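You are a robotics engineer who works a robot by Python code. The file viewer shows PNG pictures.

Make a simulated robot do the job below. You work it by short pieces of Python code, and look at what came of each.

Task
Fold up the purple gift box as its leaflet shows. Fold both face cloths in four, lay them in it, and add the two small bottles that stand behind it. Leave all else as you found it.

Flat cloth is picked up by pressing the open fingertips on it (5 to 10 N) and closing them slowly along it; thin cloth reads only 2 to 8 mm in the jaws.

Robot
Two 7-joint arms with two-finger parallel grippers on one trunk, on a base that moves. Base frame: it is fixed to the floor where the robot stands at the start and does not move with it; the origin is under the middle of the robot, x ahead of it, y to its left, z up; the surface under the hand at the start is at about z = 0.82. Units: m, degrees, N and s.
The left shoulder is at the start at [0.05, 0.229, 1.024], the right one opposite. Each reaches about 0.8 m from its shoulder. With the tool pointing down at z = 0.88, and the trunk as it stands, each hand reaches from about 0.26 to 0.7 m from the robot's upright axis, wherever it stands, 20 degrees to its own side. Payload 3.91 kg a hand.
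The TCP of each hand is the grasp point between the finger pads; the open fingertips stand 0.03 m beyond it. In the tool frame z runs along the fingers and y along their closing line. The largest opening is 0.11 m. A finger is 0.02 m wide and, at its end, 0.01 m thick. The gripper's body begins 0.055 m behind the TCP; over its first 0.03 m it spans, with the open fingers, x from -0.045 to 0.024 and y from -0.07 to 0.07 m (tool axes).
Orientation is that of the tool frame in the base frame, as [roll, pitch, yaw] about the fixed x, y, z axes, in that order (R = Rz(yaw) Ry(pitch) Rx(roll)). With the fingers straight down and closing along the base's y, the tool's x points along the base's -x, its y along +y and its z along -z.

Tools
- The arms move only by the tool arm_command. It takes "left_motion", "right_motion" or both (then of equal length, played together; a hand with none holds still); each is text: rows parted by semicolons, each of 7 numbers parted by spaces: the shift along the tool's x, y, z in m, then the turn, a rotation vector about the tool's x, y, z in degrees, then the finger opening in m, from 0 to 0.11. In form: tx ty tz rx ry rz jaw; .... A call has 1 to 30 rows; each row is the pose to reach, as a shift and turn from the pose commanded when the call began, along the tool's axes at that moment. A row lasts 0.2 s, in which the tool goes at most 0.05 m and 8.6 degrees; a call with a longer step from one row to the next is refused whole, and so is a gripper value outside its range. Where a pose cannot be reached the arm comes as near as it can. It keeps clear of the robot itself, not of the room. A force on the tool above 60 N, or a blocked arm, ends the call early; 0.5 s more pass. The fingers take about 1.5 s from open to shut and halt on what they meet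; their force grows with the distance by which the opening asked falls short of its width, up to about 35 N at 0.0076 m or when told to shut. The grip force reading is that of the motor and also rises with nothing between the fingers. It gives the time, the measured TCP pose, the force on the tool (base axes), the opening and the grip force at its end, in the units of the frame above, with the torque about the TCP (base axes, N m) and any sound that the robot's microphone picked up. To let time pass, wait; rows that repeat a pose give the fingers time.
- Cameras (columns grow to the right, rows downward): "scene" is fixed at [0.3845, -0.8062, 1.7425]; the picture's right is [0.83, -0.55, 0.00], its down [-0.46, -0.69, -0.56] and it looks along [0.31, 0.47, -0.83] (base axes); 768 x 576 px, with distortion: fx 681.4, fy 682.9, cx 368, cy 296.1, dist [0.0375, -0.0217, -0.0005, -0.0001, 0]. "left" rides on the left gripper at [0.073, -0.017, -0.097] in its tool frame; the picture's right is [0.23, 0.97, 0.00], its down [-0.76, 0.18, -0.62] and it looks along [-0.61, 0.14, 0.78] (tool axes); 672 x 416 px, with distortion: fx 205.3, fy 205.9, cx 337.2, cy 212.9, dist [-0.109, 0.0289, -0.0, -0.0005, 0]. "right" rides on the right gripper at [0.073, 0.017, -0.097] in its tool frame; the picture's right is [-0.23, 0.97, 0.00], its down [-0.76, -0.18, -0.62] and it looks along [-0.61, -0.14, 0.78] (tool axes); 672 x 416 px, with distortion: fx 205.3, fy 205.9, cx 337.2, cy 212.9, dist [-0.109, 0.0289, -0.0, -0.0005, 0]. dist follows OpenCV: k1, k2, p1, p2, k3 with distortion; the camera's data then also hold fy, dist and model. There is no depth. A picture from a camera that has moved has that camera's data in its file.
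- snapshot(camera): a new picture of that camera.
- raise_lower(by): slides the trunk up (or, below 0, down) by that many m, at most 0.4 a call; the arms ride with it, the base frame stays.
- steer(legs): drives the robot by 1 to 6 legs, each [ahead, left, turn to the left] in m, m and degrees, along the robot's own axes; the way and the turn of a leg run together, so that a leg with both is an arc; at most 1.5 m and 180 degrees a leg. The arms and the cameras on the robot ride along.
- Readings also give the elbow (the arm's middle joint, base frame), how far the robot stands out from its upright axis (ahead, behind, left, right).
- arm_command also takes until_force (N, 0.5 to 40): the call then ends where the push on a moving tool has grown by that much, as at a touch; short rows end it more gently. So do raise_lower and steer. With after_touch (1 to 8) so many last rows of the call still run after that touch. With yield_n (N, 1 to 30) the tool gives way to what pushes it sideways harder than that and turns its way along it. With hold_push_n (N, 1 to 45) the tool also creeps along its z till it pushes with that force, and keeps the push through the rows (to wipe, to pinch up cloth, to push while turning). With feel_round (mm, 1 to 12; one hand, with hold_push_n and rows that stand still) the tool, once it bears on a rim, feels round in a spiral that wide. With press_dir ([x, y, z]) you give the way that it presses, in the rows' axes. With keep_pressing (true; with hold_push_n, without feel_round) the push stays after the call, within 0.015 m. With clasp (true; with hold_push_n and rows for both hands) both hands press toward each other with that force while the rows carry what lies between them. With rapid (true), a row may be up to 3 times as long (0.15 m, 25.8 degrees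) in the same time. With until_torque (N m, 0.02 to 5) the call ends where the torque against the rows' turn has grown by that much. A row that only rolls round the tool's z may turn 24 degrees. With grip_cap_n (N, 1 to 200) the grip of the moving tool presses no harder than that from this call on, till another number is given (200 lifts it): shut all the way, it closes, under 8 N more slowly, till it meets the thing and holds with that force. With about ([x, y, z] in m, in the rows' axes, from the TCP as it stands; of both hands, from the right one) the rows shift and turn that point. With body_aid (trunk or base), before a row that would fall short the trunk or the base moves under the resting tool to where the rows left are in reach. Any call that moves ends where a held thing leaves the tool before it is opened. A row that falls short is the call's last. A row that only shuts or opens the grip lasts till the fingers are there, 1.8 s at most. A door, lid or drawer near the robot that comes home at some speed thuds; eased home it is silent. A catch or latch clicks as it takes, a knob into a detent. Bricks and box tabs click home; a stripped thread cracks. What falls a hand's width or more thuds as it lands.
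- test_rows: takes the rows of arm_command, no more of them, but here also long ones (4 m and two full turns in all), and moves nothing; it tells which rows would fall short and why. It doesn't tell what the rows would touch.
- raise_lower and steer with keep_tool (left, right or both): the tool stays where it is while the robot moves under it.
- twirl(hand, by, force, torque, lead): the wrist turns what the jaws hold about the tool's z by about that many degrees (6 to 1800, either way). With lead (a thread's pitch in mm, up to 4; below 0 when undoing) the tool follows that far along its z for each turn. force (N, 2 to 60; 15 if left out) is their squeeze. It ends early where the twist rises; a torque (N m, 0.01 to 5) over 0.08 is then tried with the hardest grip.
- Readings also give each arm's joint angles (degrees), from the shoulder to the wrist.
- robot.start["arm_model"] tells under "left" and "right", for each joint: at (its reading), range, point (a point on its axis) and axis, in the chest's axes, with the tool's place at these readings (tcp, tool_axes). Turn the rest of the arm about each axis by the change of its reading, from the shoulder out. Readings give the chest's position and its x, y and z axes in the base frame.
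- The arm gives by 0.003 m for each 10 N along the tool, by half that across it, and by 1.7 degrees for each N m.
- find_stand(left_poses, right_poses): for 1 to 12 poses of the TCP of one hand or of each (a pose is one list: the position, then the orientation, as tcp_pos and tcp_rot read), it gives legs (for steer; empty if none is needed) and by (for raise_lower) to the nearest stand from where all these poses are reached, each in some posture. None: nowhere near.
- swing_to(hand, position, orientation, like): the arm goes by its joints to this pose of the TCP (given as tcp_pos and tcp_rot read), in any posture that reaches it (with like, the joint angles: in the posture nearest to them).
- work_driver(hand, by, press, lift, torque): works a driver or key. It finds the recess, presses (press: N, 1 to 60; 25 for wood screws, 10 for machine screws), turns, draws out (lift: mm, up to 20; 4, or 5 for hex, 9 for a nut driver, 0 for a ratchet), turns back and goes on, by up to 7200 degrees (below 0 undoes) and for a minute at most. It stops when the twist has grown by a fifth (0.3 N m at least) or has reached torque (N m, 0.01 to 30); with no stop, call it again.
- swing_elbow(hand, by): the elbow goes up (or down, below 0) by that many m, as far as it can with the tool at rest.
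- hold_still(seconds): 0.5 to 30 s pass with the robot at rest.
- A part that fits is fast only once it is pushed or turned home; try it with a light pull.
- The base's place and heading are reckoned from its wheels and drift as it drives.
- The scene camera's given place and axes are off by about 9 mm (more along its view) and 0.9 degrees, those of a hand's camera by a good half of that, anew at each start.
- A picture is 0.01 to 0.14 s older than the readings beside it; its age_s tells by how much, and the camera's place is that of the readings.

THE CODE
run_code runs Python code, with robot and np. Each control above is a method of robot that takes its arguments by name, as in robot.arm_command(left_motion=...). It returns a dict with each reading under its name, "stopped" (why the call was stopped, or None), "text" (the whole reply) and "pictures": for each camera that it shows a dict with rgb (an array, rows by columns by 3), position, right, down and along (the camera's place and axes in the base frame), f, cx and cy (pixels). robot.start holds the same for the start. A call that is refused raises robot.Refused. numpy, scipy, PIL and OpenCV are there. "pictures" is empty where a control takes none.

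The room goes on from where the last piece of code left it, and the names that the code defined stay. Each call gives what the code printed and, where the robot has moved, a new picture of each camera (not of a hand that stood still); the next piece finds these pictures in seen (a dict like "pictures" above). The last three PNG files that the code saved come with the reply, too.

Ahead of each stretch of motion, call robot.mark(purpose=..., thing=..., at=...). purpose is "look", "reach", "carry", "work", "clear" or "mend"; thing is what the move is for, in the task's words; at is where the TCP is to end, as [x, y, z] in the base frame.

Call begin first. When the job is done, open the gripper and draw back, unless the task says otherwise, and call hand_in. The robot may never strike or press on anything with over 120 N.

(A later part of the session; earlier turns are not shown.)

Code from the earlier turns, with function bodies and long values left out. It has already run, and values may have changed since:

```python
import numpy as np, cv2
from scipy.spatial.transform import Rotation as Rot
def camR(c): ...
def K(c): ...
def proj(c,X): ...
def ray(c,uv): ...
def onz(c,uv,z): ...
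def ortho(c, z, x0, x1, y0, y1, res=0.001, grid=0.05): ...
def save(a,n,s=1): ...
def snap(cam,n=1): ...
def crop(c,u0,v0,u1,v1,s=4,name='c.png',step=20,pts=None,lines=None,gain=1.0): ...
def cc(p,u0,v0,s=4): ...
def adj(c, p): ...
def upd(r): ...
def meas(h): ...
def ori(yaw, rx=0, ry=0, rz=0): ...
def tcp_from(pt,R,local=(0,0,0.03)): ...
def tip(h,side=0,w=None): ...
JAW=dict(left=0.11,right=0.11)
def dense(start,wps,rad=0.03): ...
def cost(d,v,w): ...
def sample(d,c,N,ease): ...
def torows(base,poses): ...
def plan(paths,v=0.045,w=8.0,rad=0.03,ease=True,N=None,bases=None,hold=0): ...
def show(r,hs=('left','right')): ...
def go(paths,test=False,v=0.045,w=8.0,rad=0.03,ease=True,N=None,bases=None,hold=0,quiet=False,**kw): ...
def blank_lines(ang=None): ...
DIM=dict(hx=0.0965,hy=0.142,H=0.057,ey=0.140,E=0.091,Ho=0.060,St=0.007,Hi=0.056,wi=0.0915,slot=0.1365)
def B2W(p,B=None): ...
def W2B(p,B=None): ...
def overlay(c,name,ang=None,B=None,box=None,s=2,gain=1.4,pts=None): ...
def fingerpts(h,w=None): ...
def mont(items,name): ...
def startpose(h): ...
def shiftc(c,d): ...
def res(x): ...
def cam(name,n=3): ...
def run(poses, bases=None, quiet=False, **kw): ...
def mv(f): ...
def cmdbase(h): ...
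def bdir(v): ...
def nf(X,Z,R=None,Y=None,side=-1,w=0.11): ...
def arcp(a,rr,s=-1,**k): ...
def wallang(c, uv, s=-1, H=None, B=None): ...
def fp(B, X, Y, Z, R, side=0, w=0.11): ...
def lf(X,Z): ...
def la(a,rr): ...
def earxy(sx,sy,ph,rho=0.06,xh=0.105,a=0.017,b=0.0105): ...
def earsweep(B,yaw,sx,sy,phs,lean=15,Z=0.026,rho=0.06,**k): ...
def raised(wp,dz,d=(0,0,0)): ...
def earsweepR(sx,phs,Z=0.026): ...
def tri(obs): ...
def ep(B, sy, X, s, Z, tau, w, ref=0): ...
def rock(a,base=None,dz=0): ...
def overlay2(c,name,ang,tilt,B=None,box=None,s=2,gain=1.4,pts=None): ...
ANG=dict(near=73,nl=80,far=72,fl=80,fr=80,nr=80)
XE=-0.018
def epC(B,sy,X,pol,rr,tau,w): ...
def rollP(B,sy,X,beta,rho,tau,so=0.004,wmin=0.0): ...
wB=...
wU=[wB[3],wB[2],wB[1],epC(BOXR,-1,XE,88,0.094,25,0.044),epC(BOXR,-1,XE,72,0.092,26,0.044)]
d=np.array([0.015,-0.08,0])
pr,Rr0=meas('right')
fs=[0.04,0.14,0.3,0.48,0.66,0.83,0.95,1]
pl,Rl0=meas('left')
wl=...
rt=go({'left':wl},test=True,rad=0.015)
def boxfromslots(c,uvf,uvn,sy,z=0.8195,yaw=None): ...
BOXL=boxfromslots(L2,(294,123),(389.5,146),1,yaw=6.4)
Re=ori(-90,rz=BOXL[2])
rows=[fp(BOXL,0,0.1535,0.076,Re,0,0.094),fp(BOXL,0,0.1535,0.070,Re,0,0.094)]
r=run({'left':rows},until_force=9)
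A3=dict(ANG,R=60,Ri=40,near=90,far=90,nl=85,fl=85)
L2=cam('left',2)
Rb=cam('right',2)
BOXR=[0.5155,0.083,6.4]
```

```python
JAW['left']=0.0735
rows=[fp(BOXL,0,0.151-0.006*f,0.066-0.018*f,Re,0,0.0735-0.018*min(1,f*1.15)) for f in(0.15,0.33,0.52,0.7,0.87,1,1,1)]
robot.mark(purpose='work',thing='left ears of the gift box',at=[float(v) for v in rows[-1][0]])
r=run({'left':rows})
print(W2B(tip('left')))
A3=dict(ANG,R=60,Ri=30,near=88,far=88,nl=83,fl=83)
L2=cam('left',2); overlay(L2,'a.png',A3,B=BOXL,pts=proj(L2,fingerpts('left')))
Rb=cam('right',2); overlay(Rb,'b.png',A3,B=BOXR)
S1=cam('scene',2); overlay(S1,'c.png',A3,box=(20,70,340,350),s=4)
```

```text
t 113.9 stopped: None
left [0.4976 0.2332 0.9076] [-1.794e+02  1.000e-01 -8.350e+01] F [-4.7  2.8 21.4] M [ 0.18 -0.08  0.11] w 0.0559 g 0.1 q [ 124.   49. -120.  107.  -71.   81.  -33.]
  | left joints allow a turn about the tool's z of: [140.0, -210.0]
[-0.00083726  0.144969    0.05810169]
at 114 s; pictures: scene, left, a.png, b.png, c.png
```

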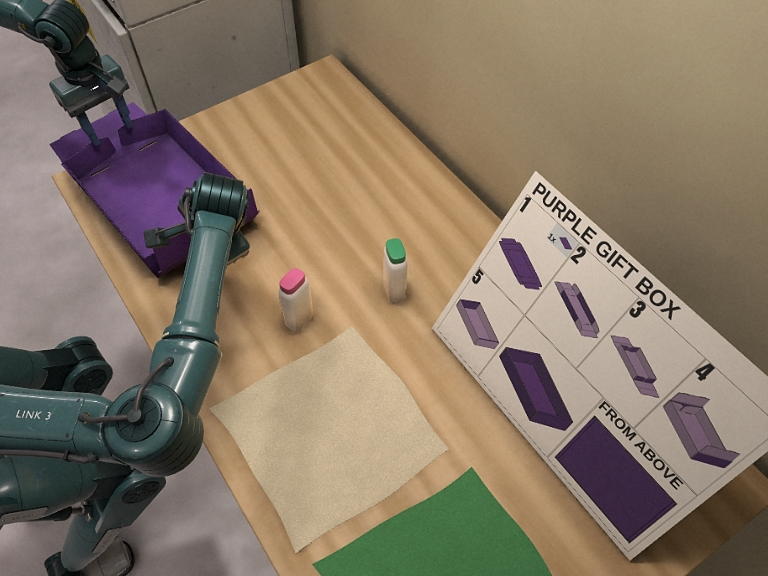

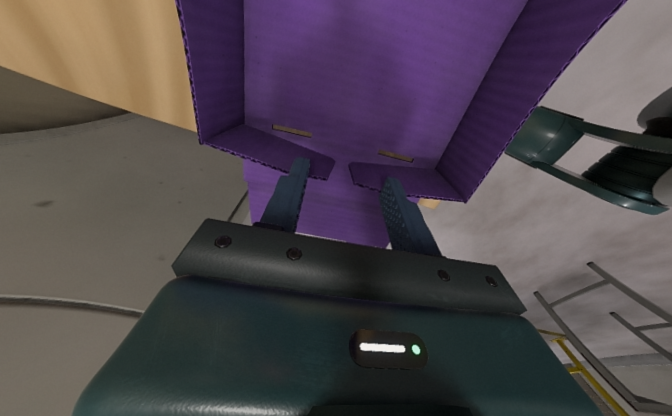

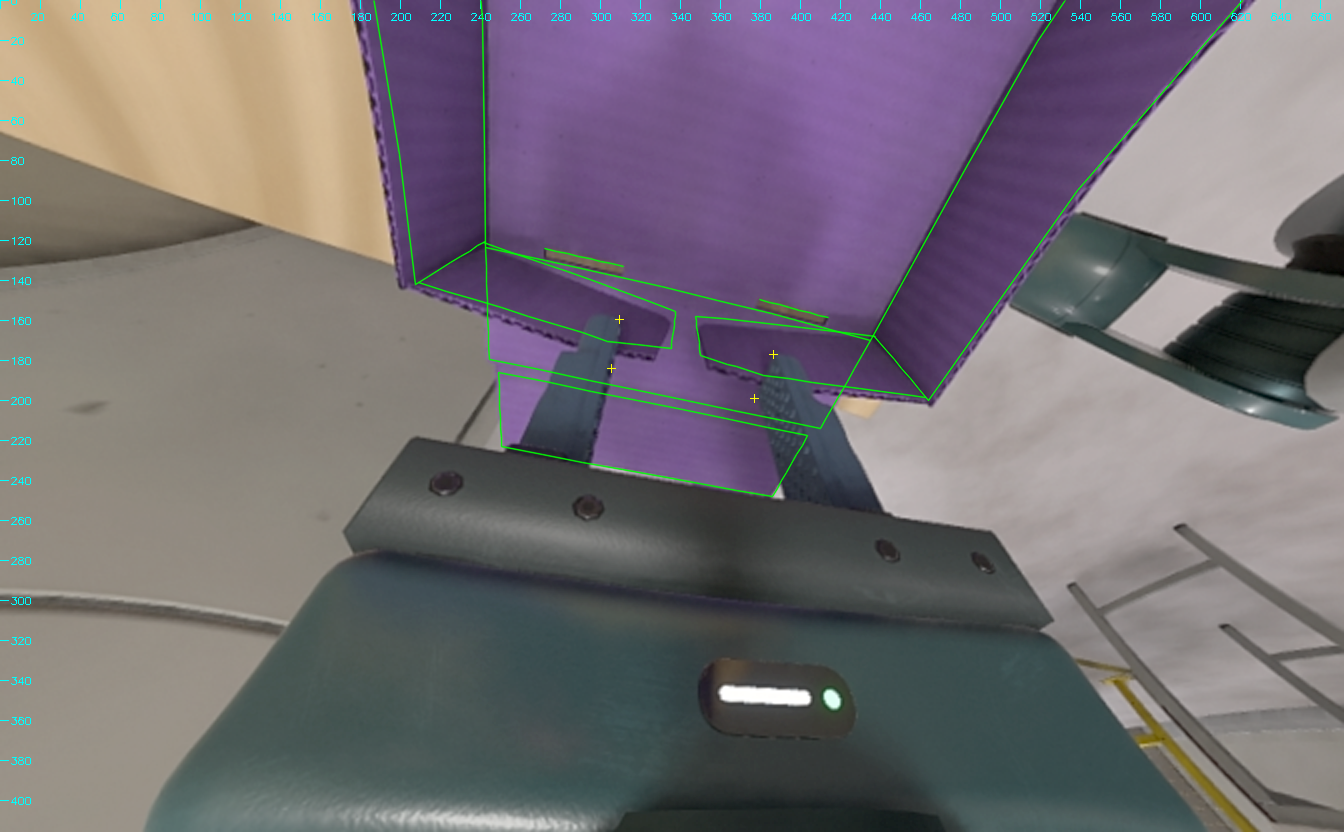

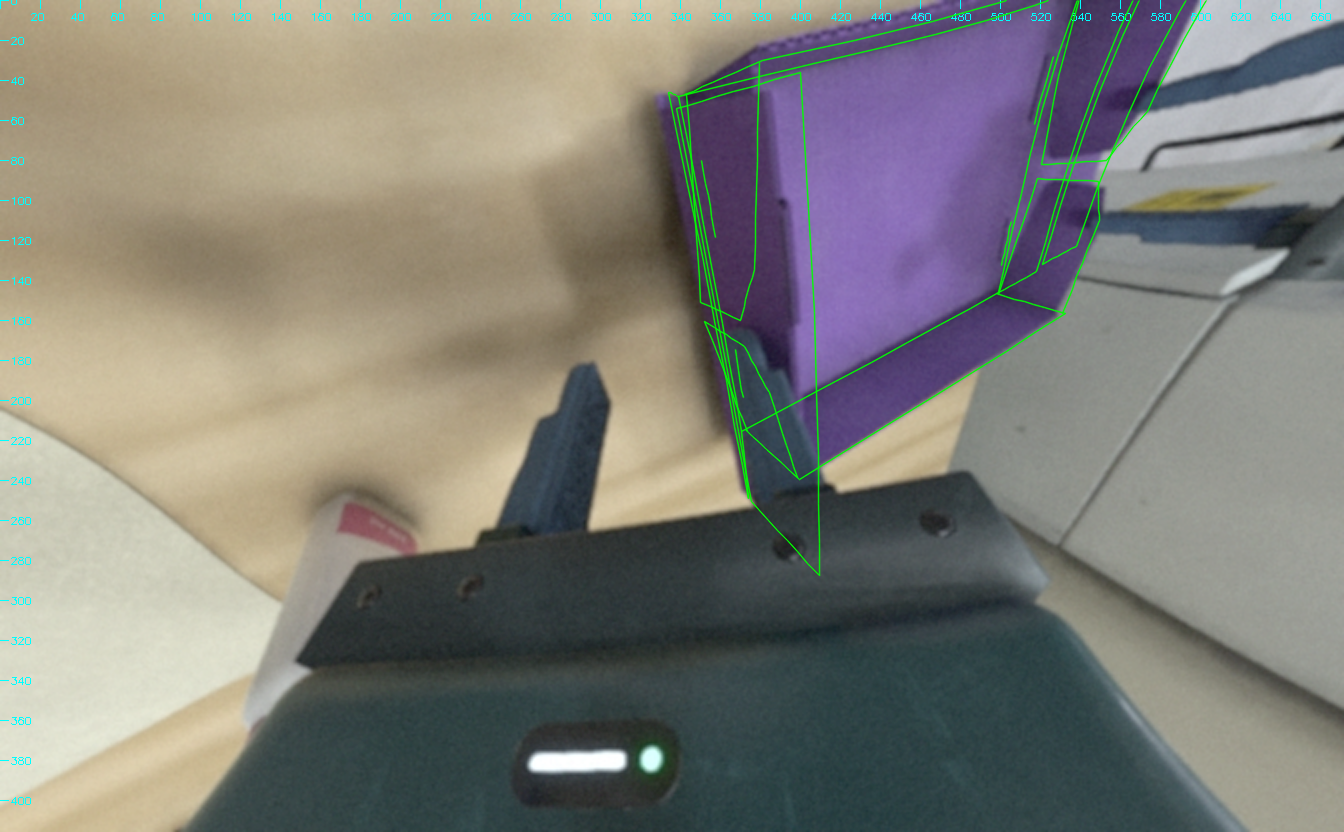

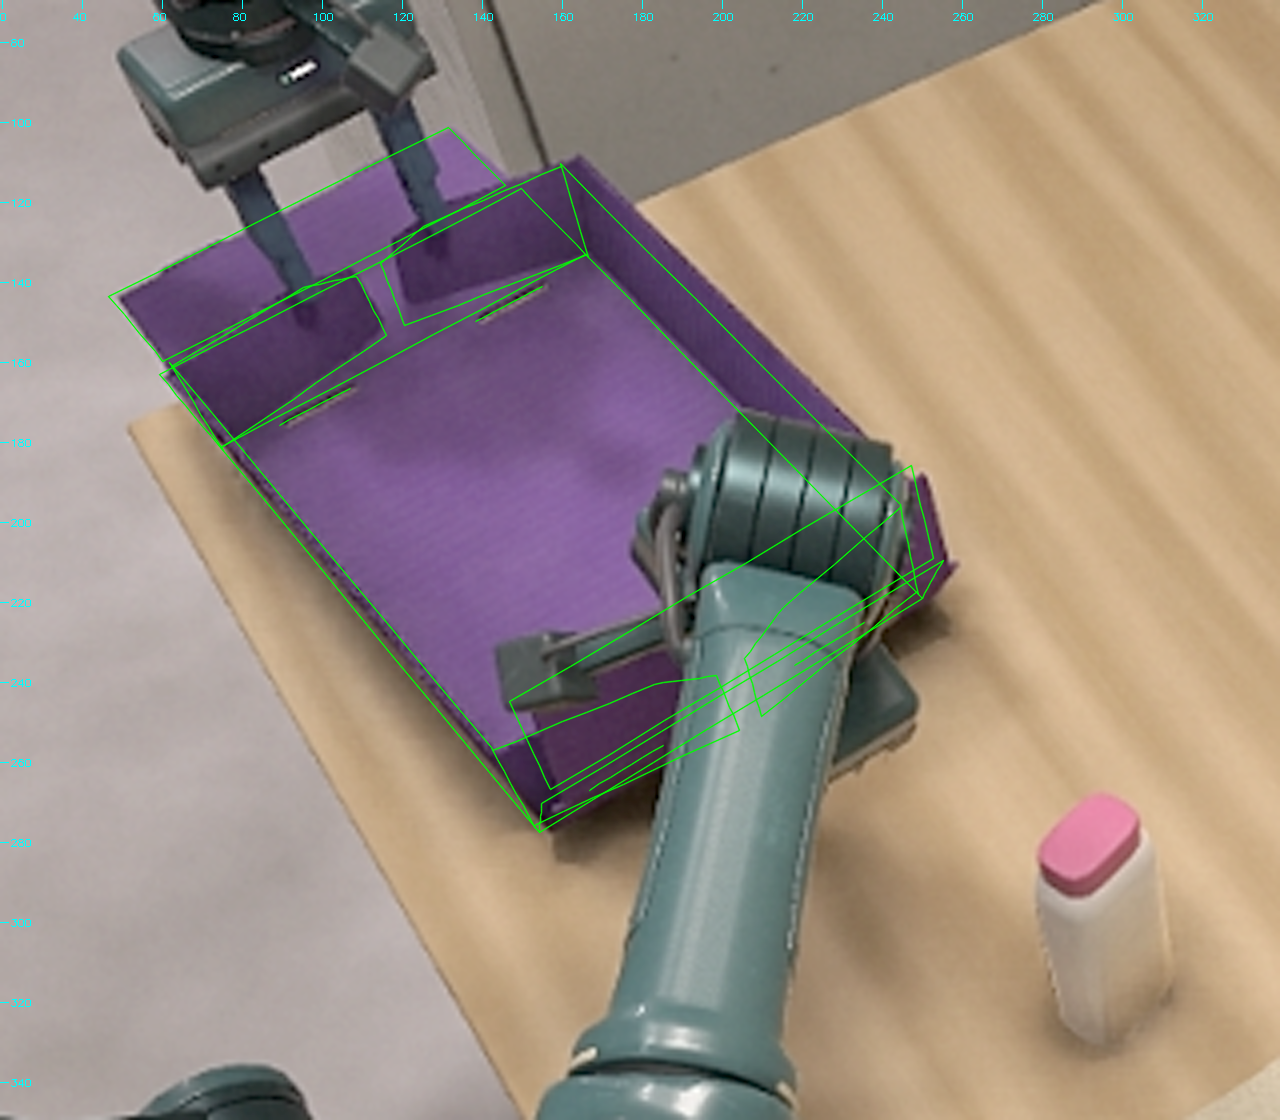

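```python
BOXR=[0.5155,0.0835,6.4]; BOX=BOXR; XE=-0.014
wB=[epC(BOXR,-1,XE,80,0.093,25,0.044),epC(BOXR,-1,XE,92,0.095,25,0.044),epC(BOXR,-1,XE,103,0.098,25,0.044),ep(BOXR,-1,XE*0.8,-0.029,0.082,25,0.046,1),rollP(BOXR,-1,XE*0.6,90,0.033,25,so=0.005),rollP(BOXR,-1,XE*0.4,108,0.034,21,so=0.005)]
robot.mark(purpose='work',thing='right inner wall of the gift box',at=[float(v) for v in wB[-1][0]])
r=go({'right':wB},rad=0.003,v=0.011,hold=1); show(r,('left',))
print(W2B(tip('right',1)),W2B(tip('right',-1)))
A2=dict(ANG,R=90,Ri=105,near=84,far=84,fr=90,nr=90)
Rb=cam('right',2); overlay(Rb,'a.png',A2)
S1=cam('scene',2); overlay(S1,'c.png',A2,box=(20,70,340,350),s=4)
```

```text
t 116.6 stopped: None
right [ 0.5246 -0.0513  0.8966] [ 1.584e+02  1.000e-01 -1.735e+02] F [-2.4  0.5  7.7] M [-0.03  0.01  0.08] w 0.0475 g 0.6 q [  98.   32.  -92.   95.  -71.   74. -125.]
  | right joints allow a turn about the tool's z of: [330.0, -50.0]
t 116.6 stopped: None
left [0.4973 0.2331 0.907 ] [-1.799e+02  1.000e-01 -8.360e+01] F [-4.   2.2 19.6] M [0.13 0.19 0.04] w 0.0553 g 0.1 q [ 124.   49. -120.  107.  -70.   81.  -33.]
  | right joints allow a turn about the tool's z of: [330.0, -50.0]
[-0.00600712 -0.10184835  0.05794969] [-0.00589952 -0.14601261  0.0404638 ]
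at 117 s; pictures: scene, right, a.png, c.png
```

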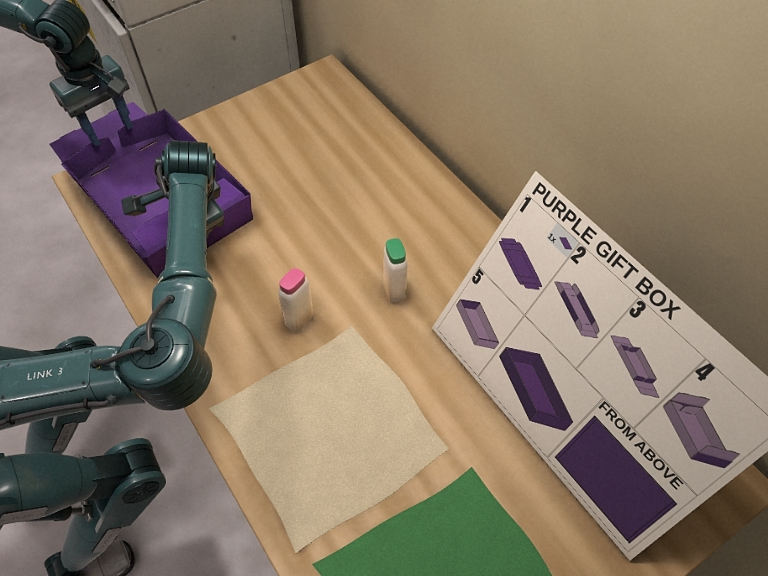

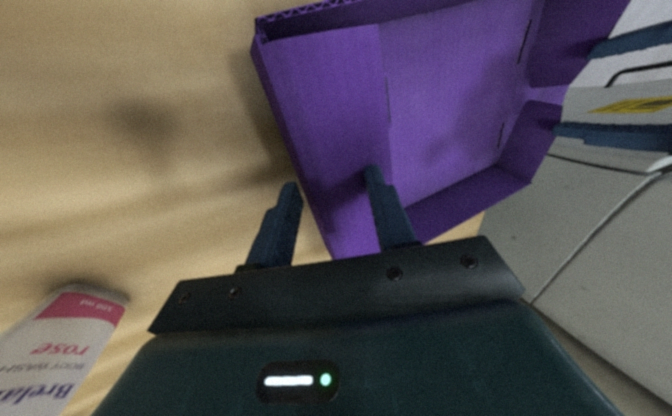

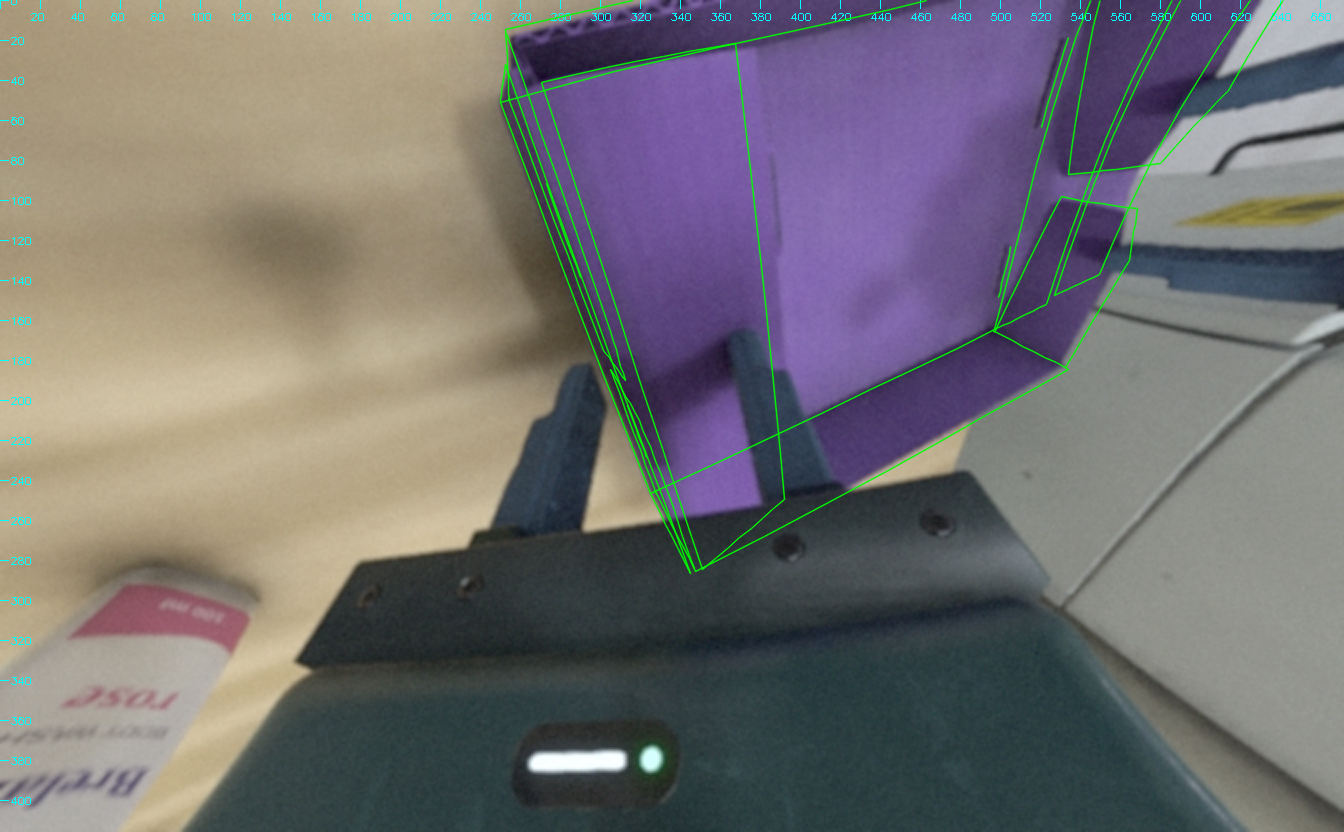

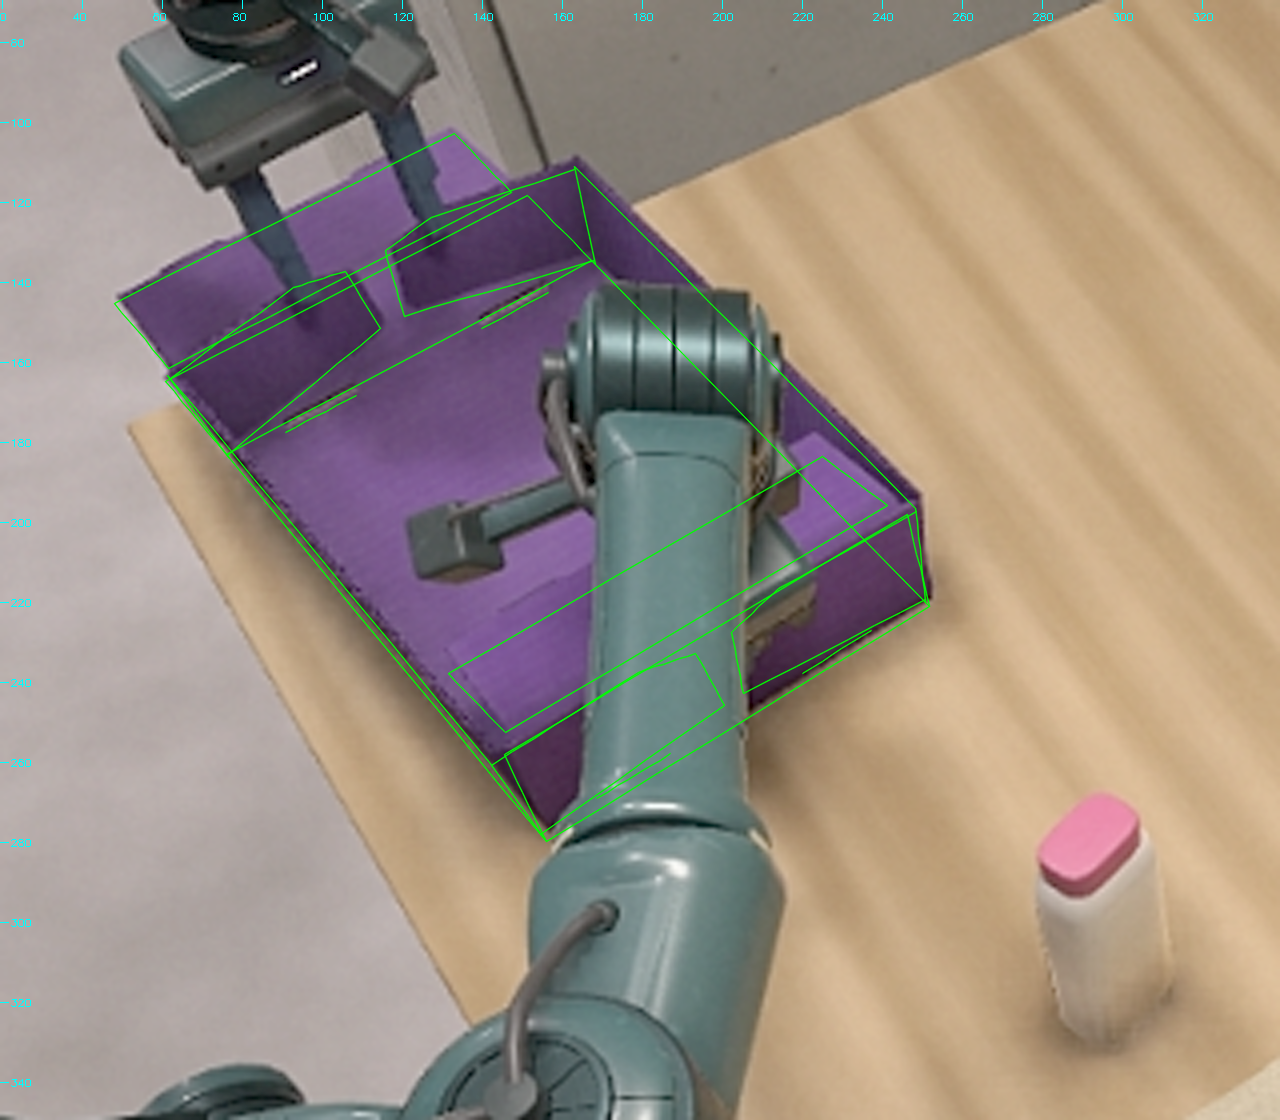

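```python
wC=[rollP(BOXR,-1,-0.004,b,rho,tau,so=0.003) for b,rho,tau in((122,0.035,17),(136,0.036,12),(150,0.038,7),(163,0.040,3))]
print([round(float(w[2]),4) for w in wC])
robot.mark(purpose='work',thing='right inner wall of the gift box',at=[float(v) for v in wC[-1][0]])
r=go({'right':wC},bases={'right':wB[-1][:2]},rad=0.002,v=0.006,w=3.5,hold=1); show(r,('left',))
print(W2B(tip('right',1)),W2B(tip('right',-1)))
A2=dict(ANG,R=90,Ri=160,near=86,far=86,fr=90,nr=90)
Rb=cam('right',2); overlay(Rb,'a.png',A2)
S1=cam('scene',2); crop(S1,110,130,290,310,6,'c.png',gain=1.5)
```

```text
[0.0414, 0.0364, 0.0303, 0.0231]
t 118.5 stopped: None
right [ 0.5274 -0.0491  0.8725] [ 1.767e+02  1.000e-01 -1.735e+02] F [-0.1  1.   3.9] M [ 0.02 -0.04  0.04] w 0.0226 g 2.4 q [ 102.   22.  -99.   92.  -78.   82. -119.]
  | right joints allow a turn about the tool's z of: [310.0, -50.0]
t 118.5 stopped: None
left [0.4983 0.2342 0.9018] [-179.8   -0.4  -83.6] F [-0.3  0.3  8.2] M [ 0.13 -0.01  0.02] w 0.0538 g 0.1 q [ 123.   49. -120.  107.  -71.   80.  -33.]
  | right joints allow a turn about the tool's z of: [310.0, -50.0]
[-0.00292651 -0.12009185  0.02370026] [-0.00288486 -0.14265434  0.02239932]
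at 119 s; pictures: scene, right, left, a.png, c.png
```

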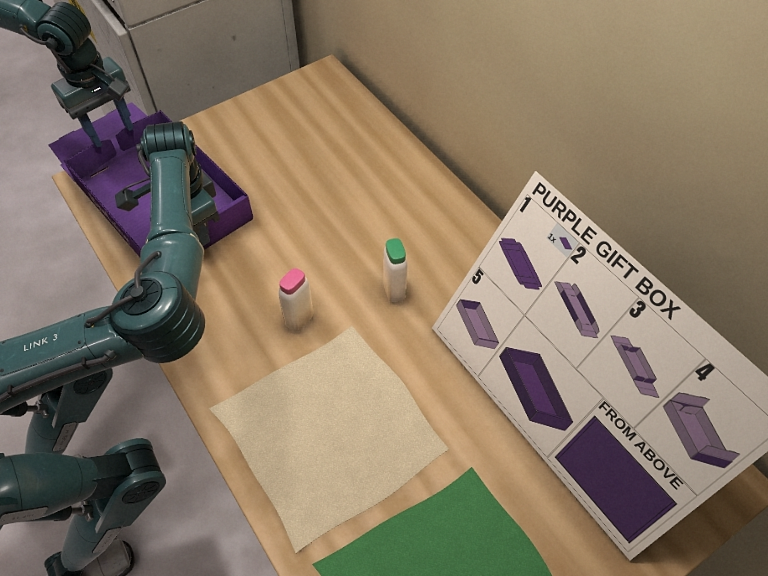

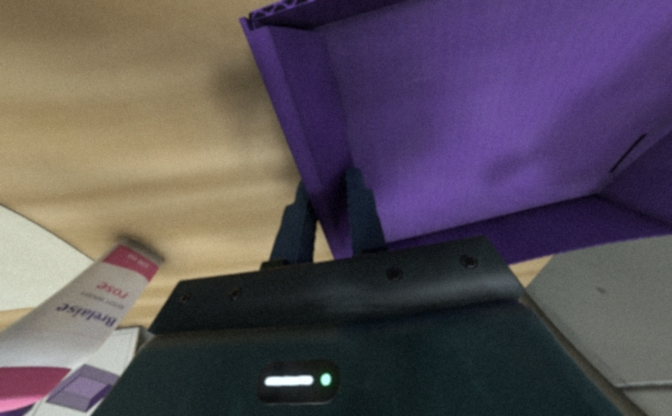

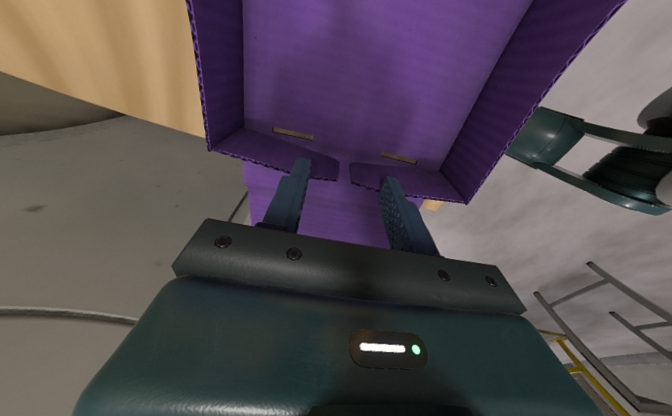

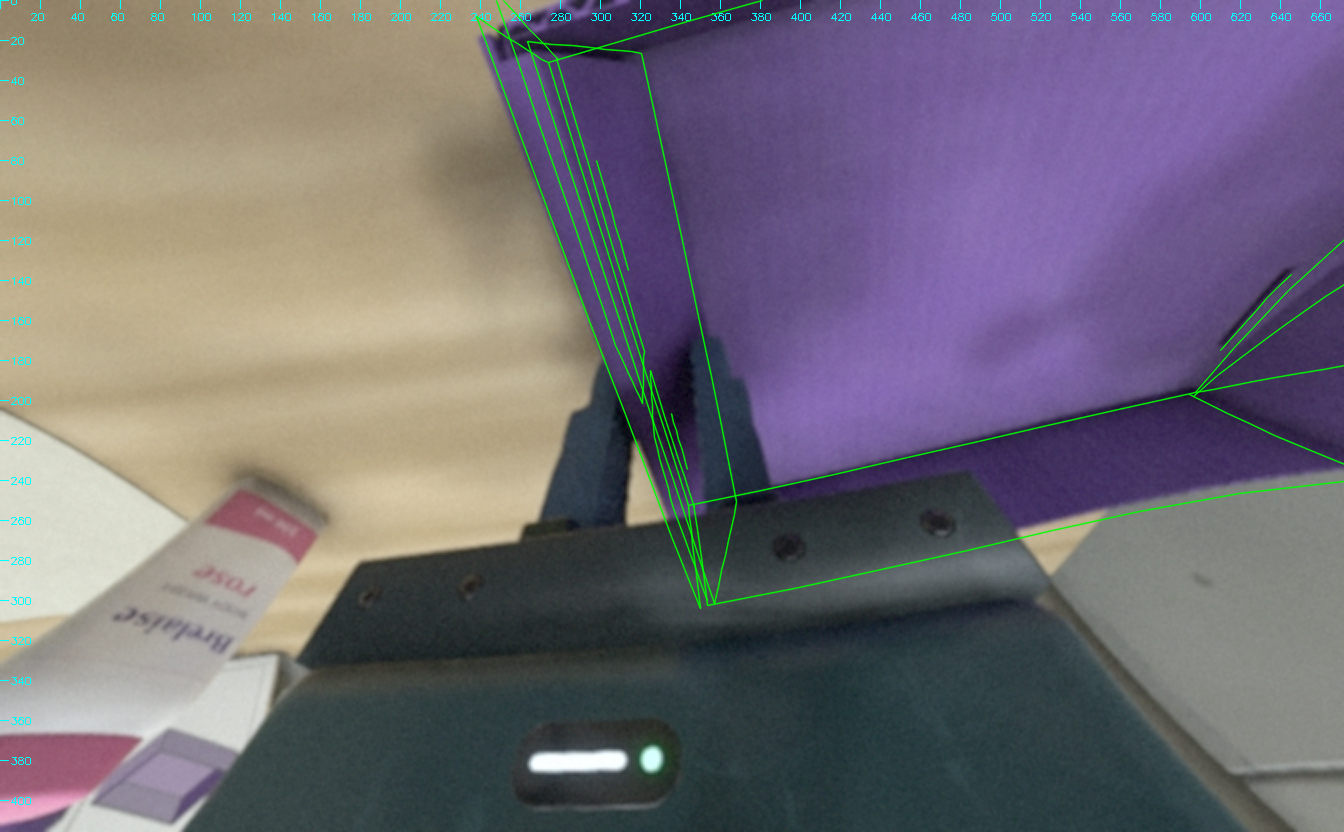

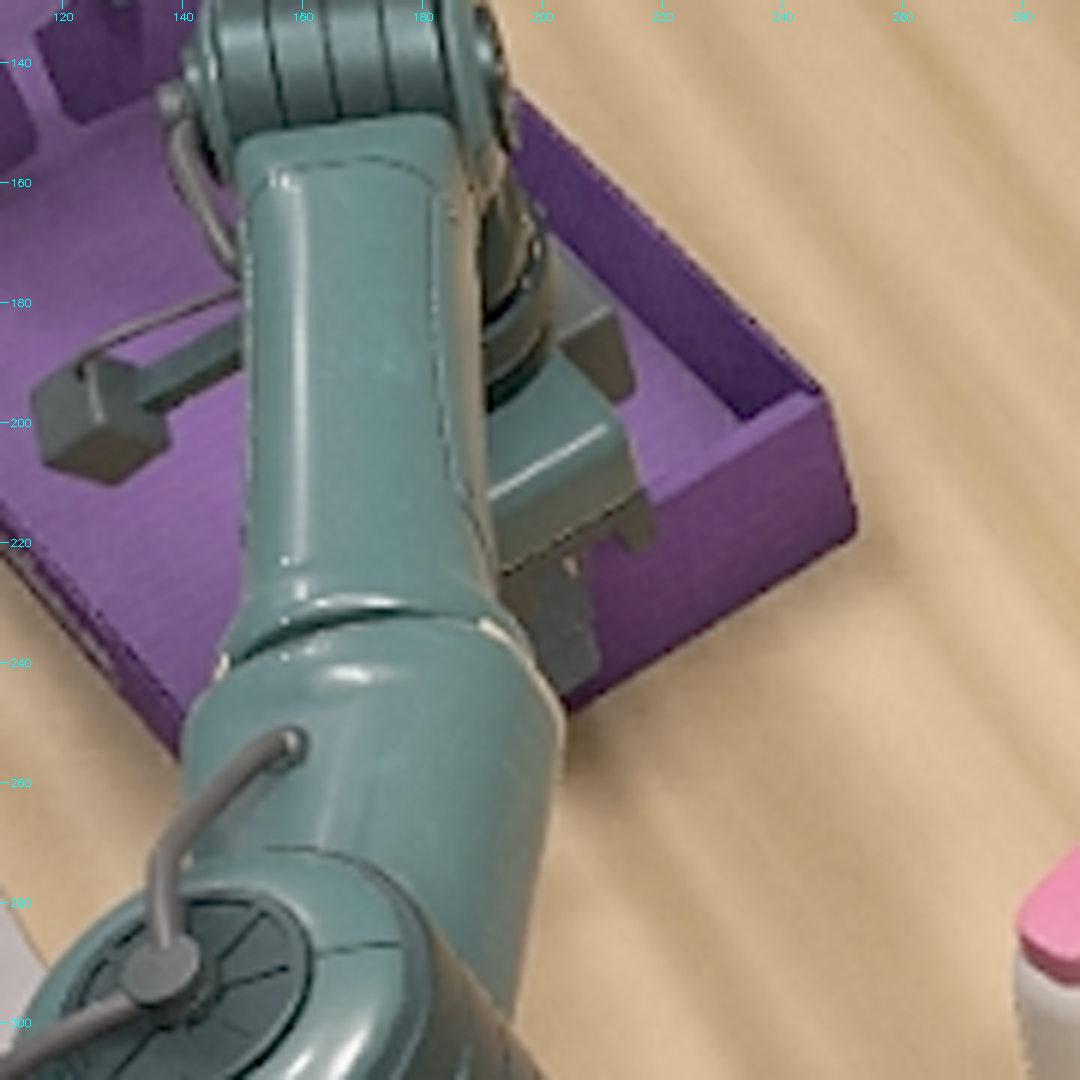

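```python
rows=[ep(BOXR,-1,-0.002,s,Z,tau,w,0) for s,Z,tau,w in((-0.0065,0.0205,2,0.018),(-0.005,0.0195,0.5,0.012),(-0.0045,0.019,0,0.003),(-0.0045,0.019,0,0.003),(-0.0045,0.019,0,0.003),(-0.0045,0.019,0,0.003))]
robot.mark(purpose='work',thing='right inner wall of the gift box',at=[float(v) for v in rows[-1][0]])
r=run({'right':rows},bases={'right':wC[-1][:2]},grip_cap_n=25); show(r,('left',))
print([k for k in r if k not in robot.start])
print(W2B(tip('right',1)),W2B(tip('right',-1)))
Rb=cam('right',3); crop(Rb,220,0,420,270,4,'a.png',gain=1.8)
```

```text
t 119.8 stopped: None
right [ 0.5284 -0.0493  0.8725] [ 178.9    0.3 -173. ] F [-3.4  2.9  6.6] M [0.52 0.03 0.2 ] w 0.0207 g 19.0 q [ 102.   21. -100.   91.  -78.   84. -119.]
  | right joints allow a turn about the tool's z of: [310.0, -50.0]
t 119.8 stopped: None
left [0.4984 0.234  0.9013] [-1.797e+02 -1.000e-01 -8.360e+01] F [0.3 0.3 7.3] M [ 0.12 -0.04 -0.01] w 0.056 g 0.0 q [ 123.   49. -120.  107.  -71.   80.  -33.]
  | right joints allow a turn about the tool's z of: [310.0, -50.0]
['left_mean force', 'right_mean force', "right joints allow a turn about the tool's z of"]
[-0.00194186 -0.12248528  0.02320463] [-0.00172305 -0.14318031  0.02280725]
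at 120 s; pictures: scene, a.png
```

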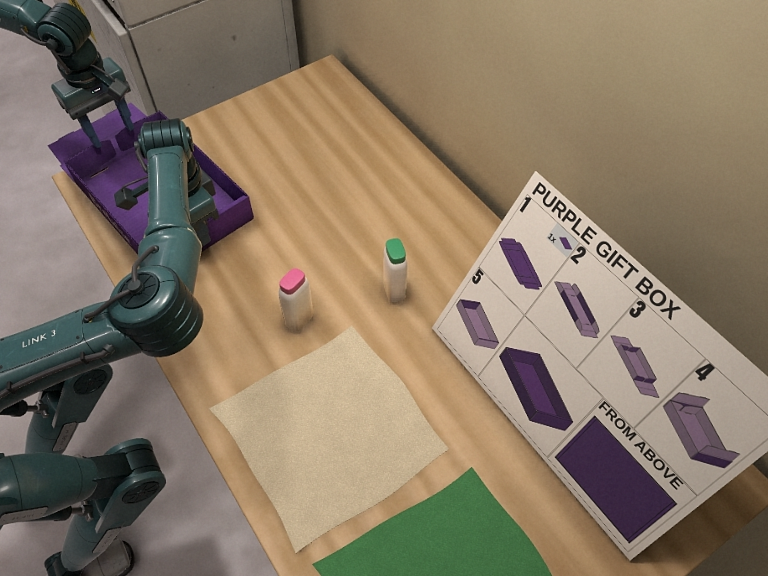

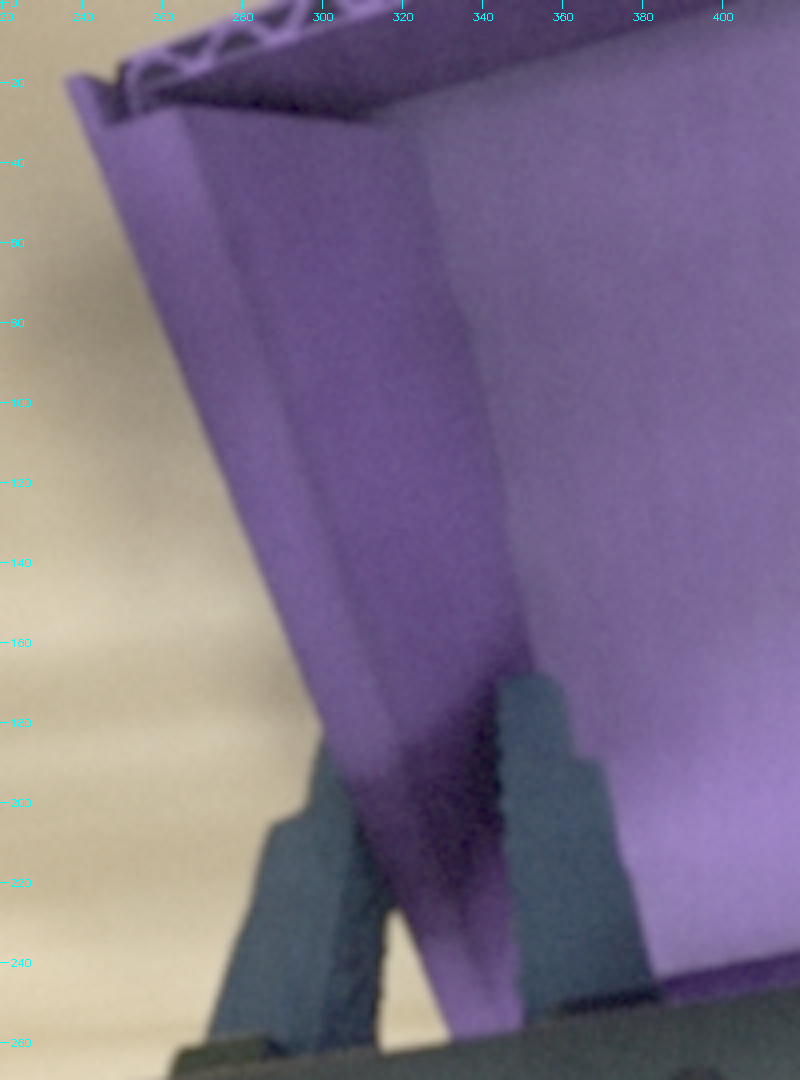

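```python
b0=rows[-1][:2]
rows=[ep(BOXR,-1,-0.002,s,Z,tau,0.0,0) for s,Z,tau in((-0.006,0.022,1.5),(-0.0065,0.024,3),(-0.0065,0.0245,4),(-0.0065,0.0245,4),(-0.0065,0.0245,4),(-0.0065,0.0245,4))]
r=run({'right':rows},bases={'right':b0},grip_cap_n=200); show(r,('left',))
print(W2B(tip('right',1)),W2B(tip('right',-1)))
Rb=cam('right',3); crop(Rb,220,0,420,270,4,'a.png',gain=1.8)
```

```text
t 121.1 stopped: None
right [ 0.5295 -0.0528  0.8741] [ 175.7    0.2 -173.2] F [ 0.6 -0.9  2.2] M [ 0.09 -0.03  0.24] w 0.0143 g 32.7 q [ 102.   24.  -98.   92.  -78.   82. -120.]
  | right joints allow a turn about the tool's z of: [310.0, -50.0]
t 121.1 stopped: None
left [0.4985 0.2336 0.9002] [-1.799e+02 -1.000e-01 -8.360e+01] F [-0.4  0.   5.9] M [ 0.12 -0.01  0.01] w 0.0564 g 0.0 q [ 123.   49. -120.  107.  -71.   80.  -33.]
  | right joints allow a turn about the tool's z of: [310.0, -50.0]
[-0.00124339 -0.12763141  0.02522072] [-0.0011401  -0.14189078  0.02414853]
at 121 s; pictures: scene, right, a.png
```

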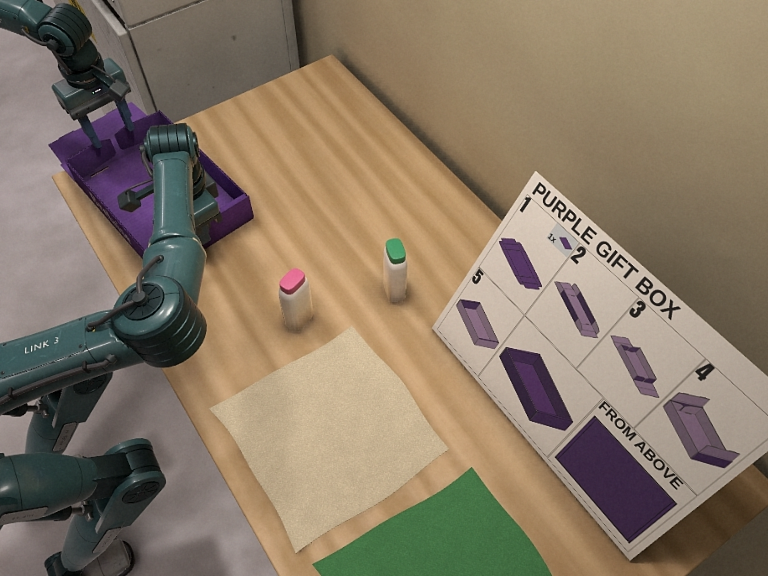

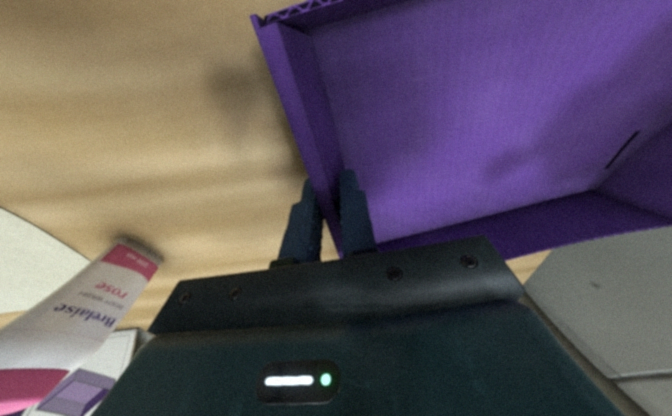

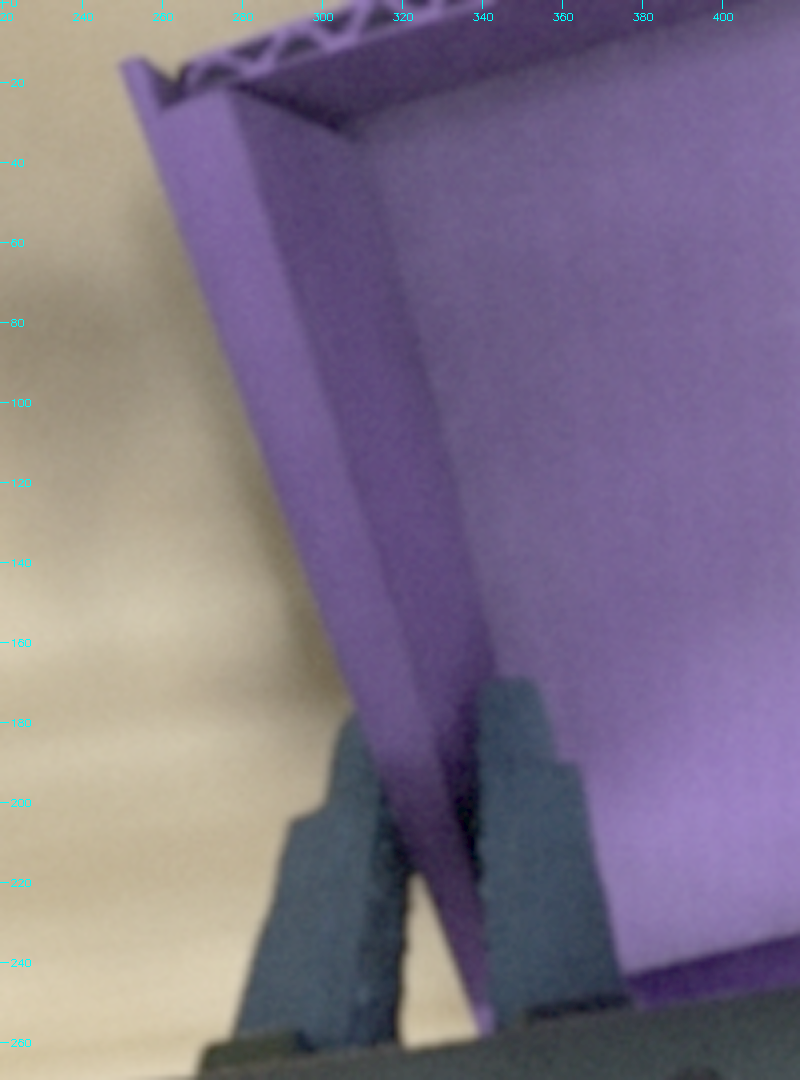

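```python
b0=rows[-1][:2]
rows=[ep(BOXR,-1,-0.001,s,Z,tau,w,0) for s,Z,tau,w in((-0.007,0.0245,3,0.020),(-0.007,0.0235,2,0.020),(-0.0075,0.016,0,0.021),(-0.008,0.009,-1,0.021),(-0.008,0.007,-1,0.021),(-0.007,0.007,-0.5,0.0),(-0.0065,0.007,0,0.0),(-0.006,0.0075,1.5,0.0),(-0.0055,0.008,2.5,0.0),(-0.0055,0.008,2.5,0.0),(-0.0055,0.008,2.5,0.0))]
robot.mark(purpose='work',thing='right inner wall of the gift box',at=[float(v) for v in rows[-1][0]])
r=run({'right':rows},bases={'right':b0}); show(r,('left',))
print(W2B(tip('right',1)),W2B(tip('right',-1)))
Rb=cam('right',3); crop(Rb,220,0,420,270,4,'a.png',gain=1.8)
```

```text
t 123.4 stopped: None
right [ 0.531  -0.052   0.8608] [ 179.6    0.3 -173.3] F [0.5 2.5 7.9] M [-1.1  -0.03  0.26] w 0.0087 g 34.0 q [ 101.   21. -100.   91.  -80.   83. -119.]
  | right joints allow a turn about the tool's z of: [310.0, -50.0]
t 123.4 stopped: None
left [0.498  0.2342 0.8994] [ 1.797e+02 -1.000e-01 -8.350e+01] F [ 0.3 -0.4  5.3] M [0.07 0.22 0.01] w 0.0566 g 0.1 q [ 123.   49. -120.  107.  -71.   80.  -33.]
  | right joints allow a turn about the tool's z of: [310.0, -50.0]
[ 0.0004324  -0.13182323  0.01133151] [ 0.00047827 -0.1405229   0.01127077]
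at 123 s; pictures: scene, right, a.png
```

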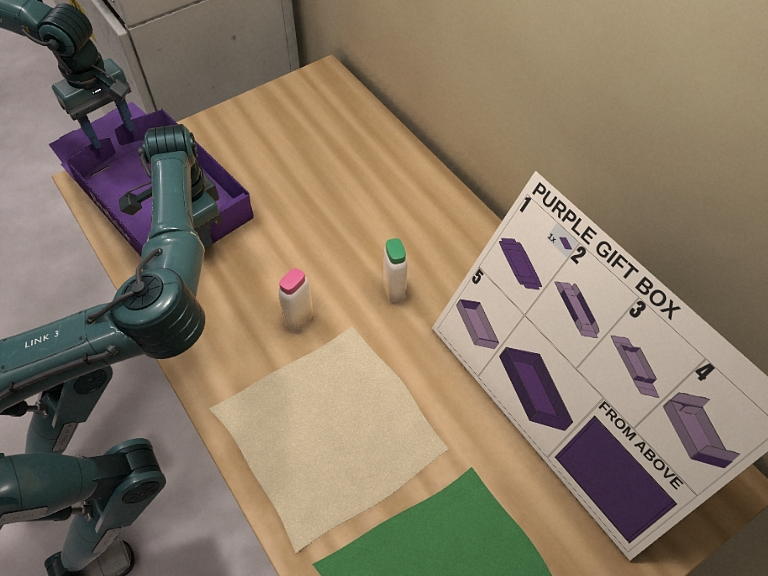

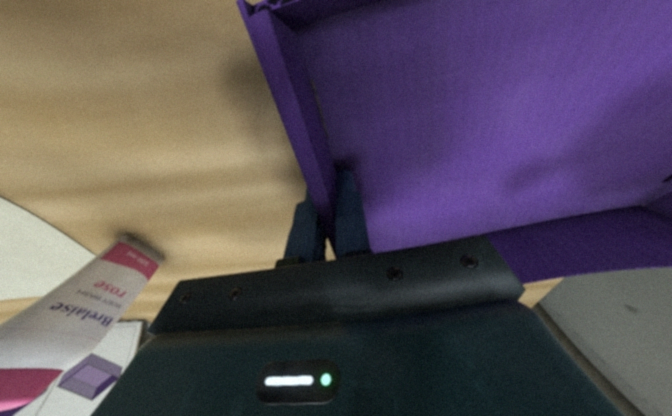

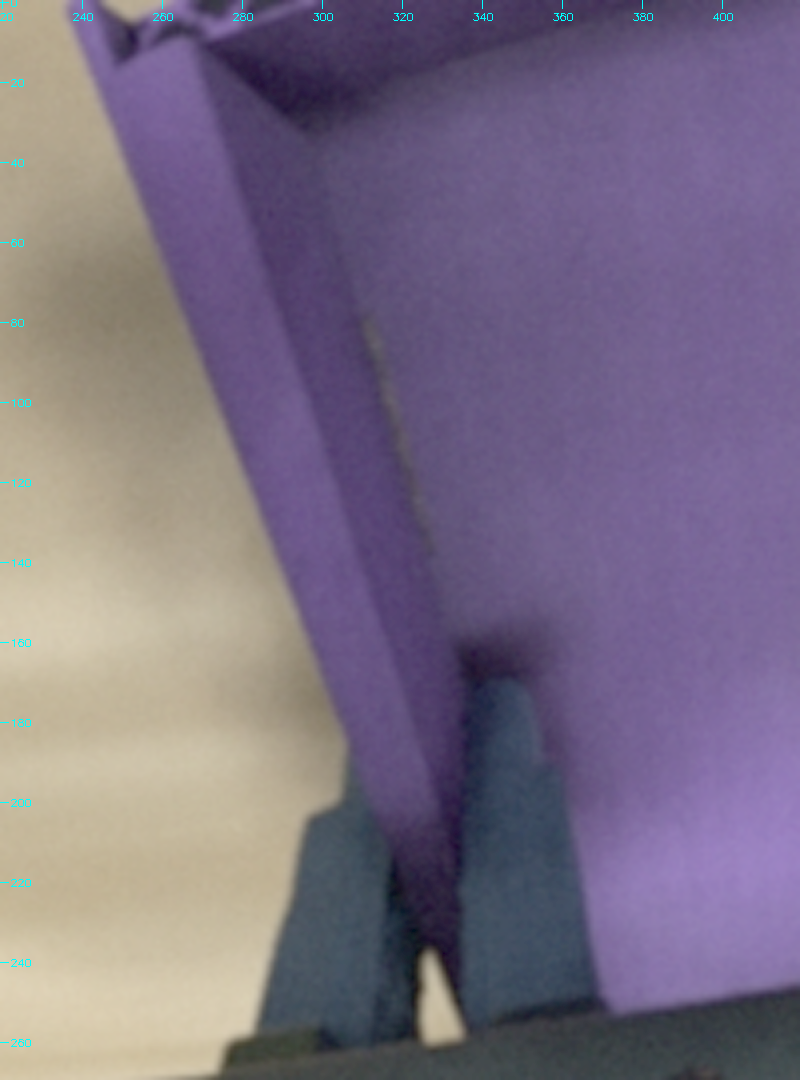

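```python
b0=rows[-1][:2]
rows=[ep(BOXR,-1,0,s,Z,tau,0.0,0) for s,Z,tau in((-0.0052,0.008,1),(-0.005,0.007,0),(-0.005,0.005,-0.3),(-0.005,0.003,-0.5),(-0.005,0.001,-0.5),(-0.005,0.000,-0.5),(-0.005,0.000,-0.5),(-0.005,0.000,-0.5))]
r=run({'right':rows},bases={'right':b0},grip_cap_n=12); show(r,('left',))
print(W2B(tip('right',1)),W2B(tip('right',-1)))
Rb=cam('right',3); crop(Rb,220,0,420,270,4,'a.png',gain=1.8)
```

```text
t 125.1 stopped: None
right [ 0.5319 -0.0517  0.8567] [-179.3    0.2 -173.4] F [-1.2 -2.  14.3] M [-0.07 -0.03  0.18] w 0.0093 g 12.5 q [ 101.   20. -101.   90.  -80.   84. -118.]
  | right joints allow a turn about the tool's z of: [310.0, -50.0] | heard: click, click
t 125.1 stopped: None
left [0.498  0.2339 0.8995] [ 1.798e+02 -1.000e-01 -8.350e+01] F [ 1.  -0.4  4.8] M [0.09 0.16 0.  ] w 0.0566 g 0.0 q [ 123.   49. -120.  107.  -71.   80.  -33.]
  | right joints allow a turn about the tool's z of: [310.0, -50.0] | heard: click, click
[ 0.00131715 -0.13190203  0.00714561] [ 0.00134922 -0.14120128  0.00725923]
at 125 s; pictures: scene, right, a.png
```

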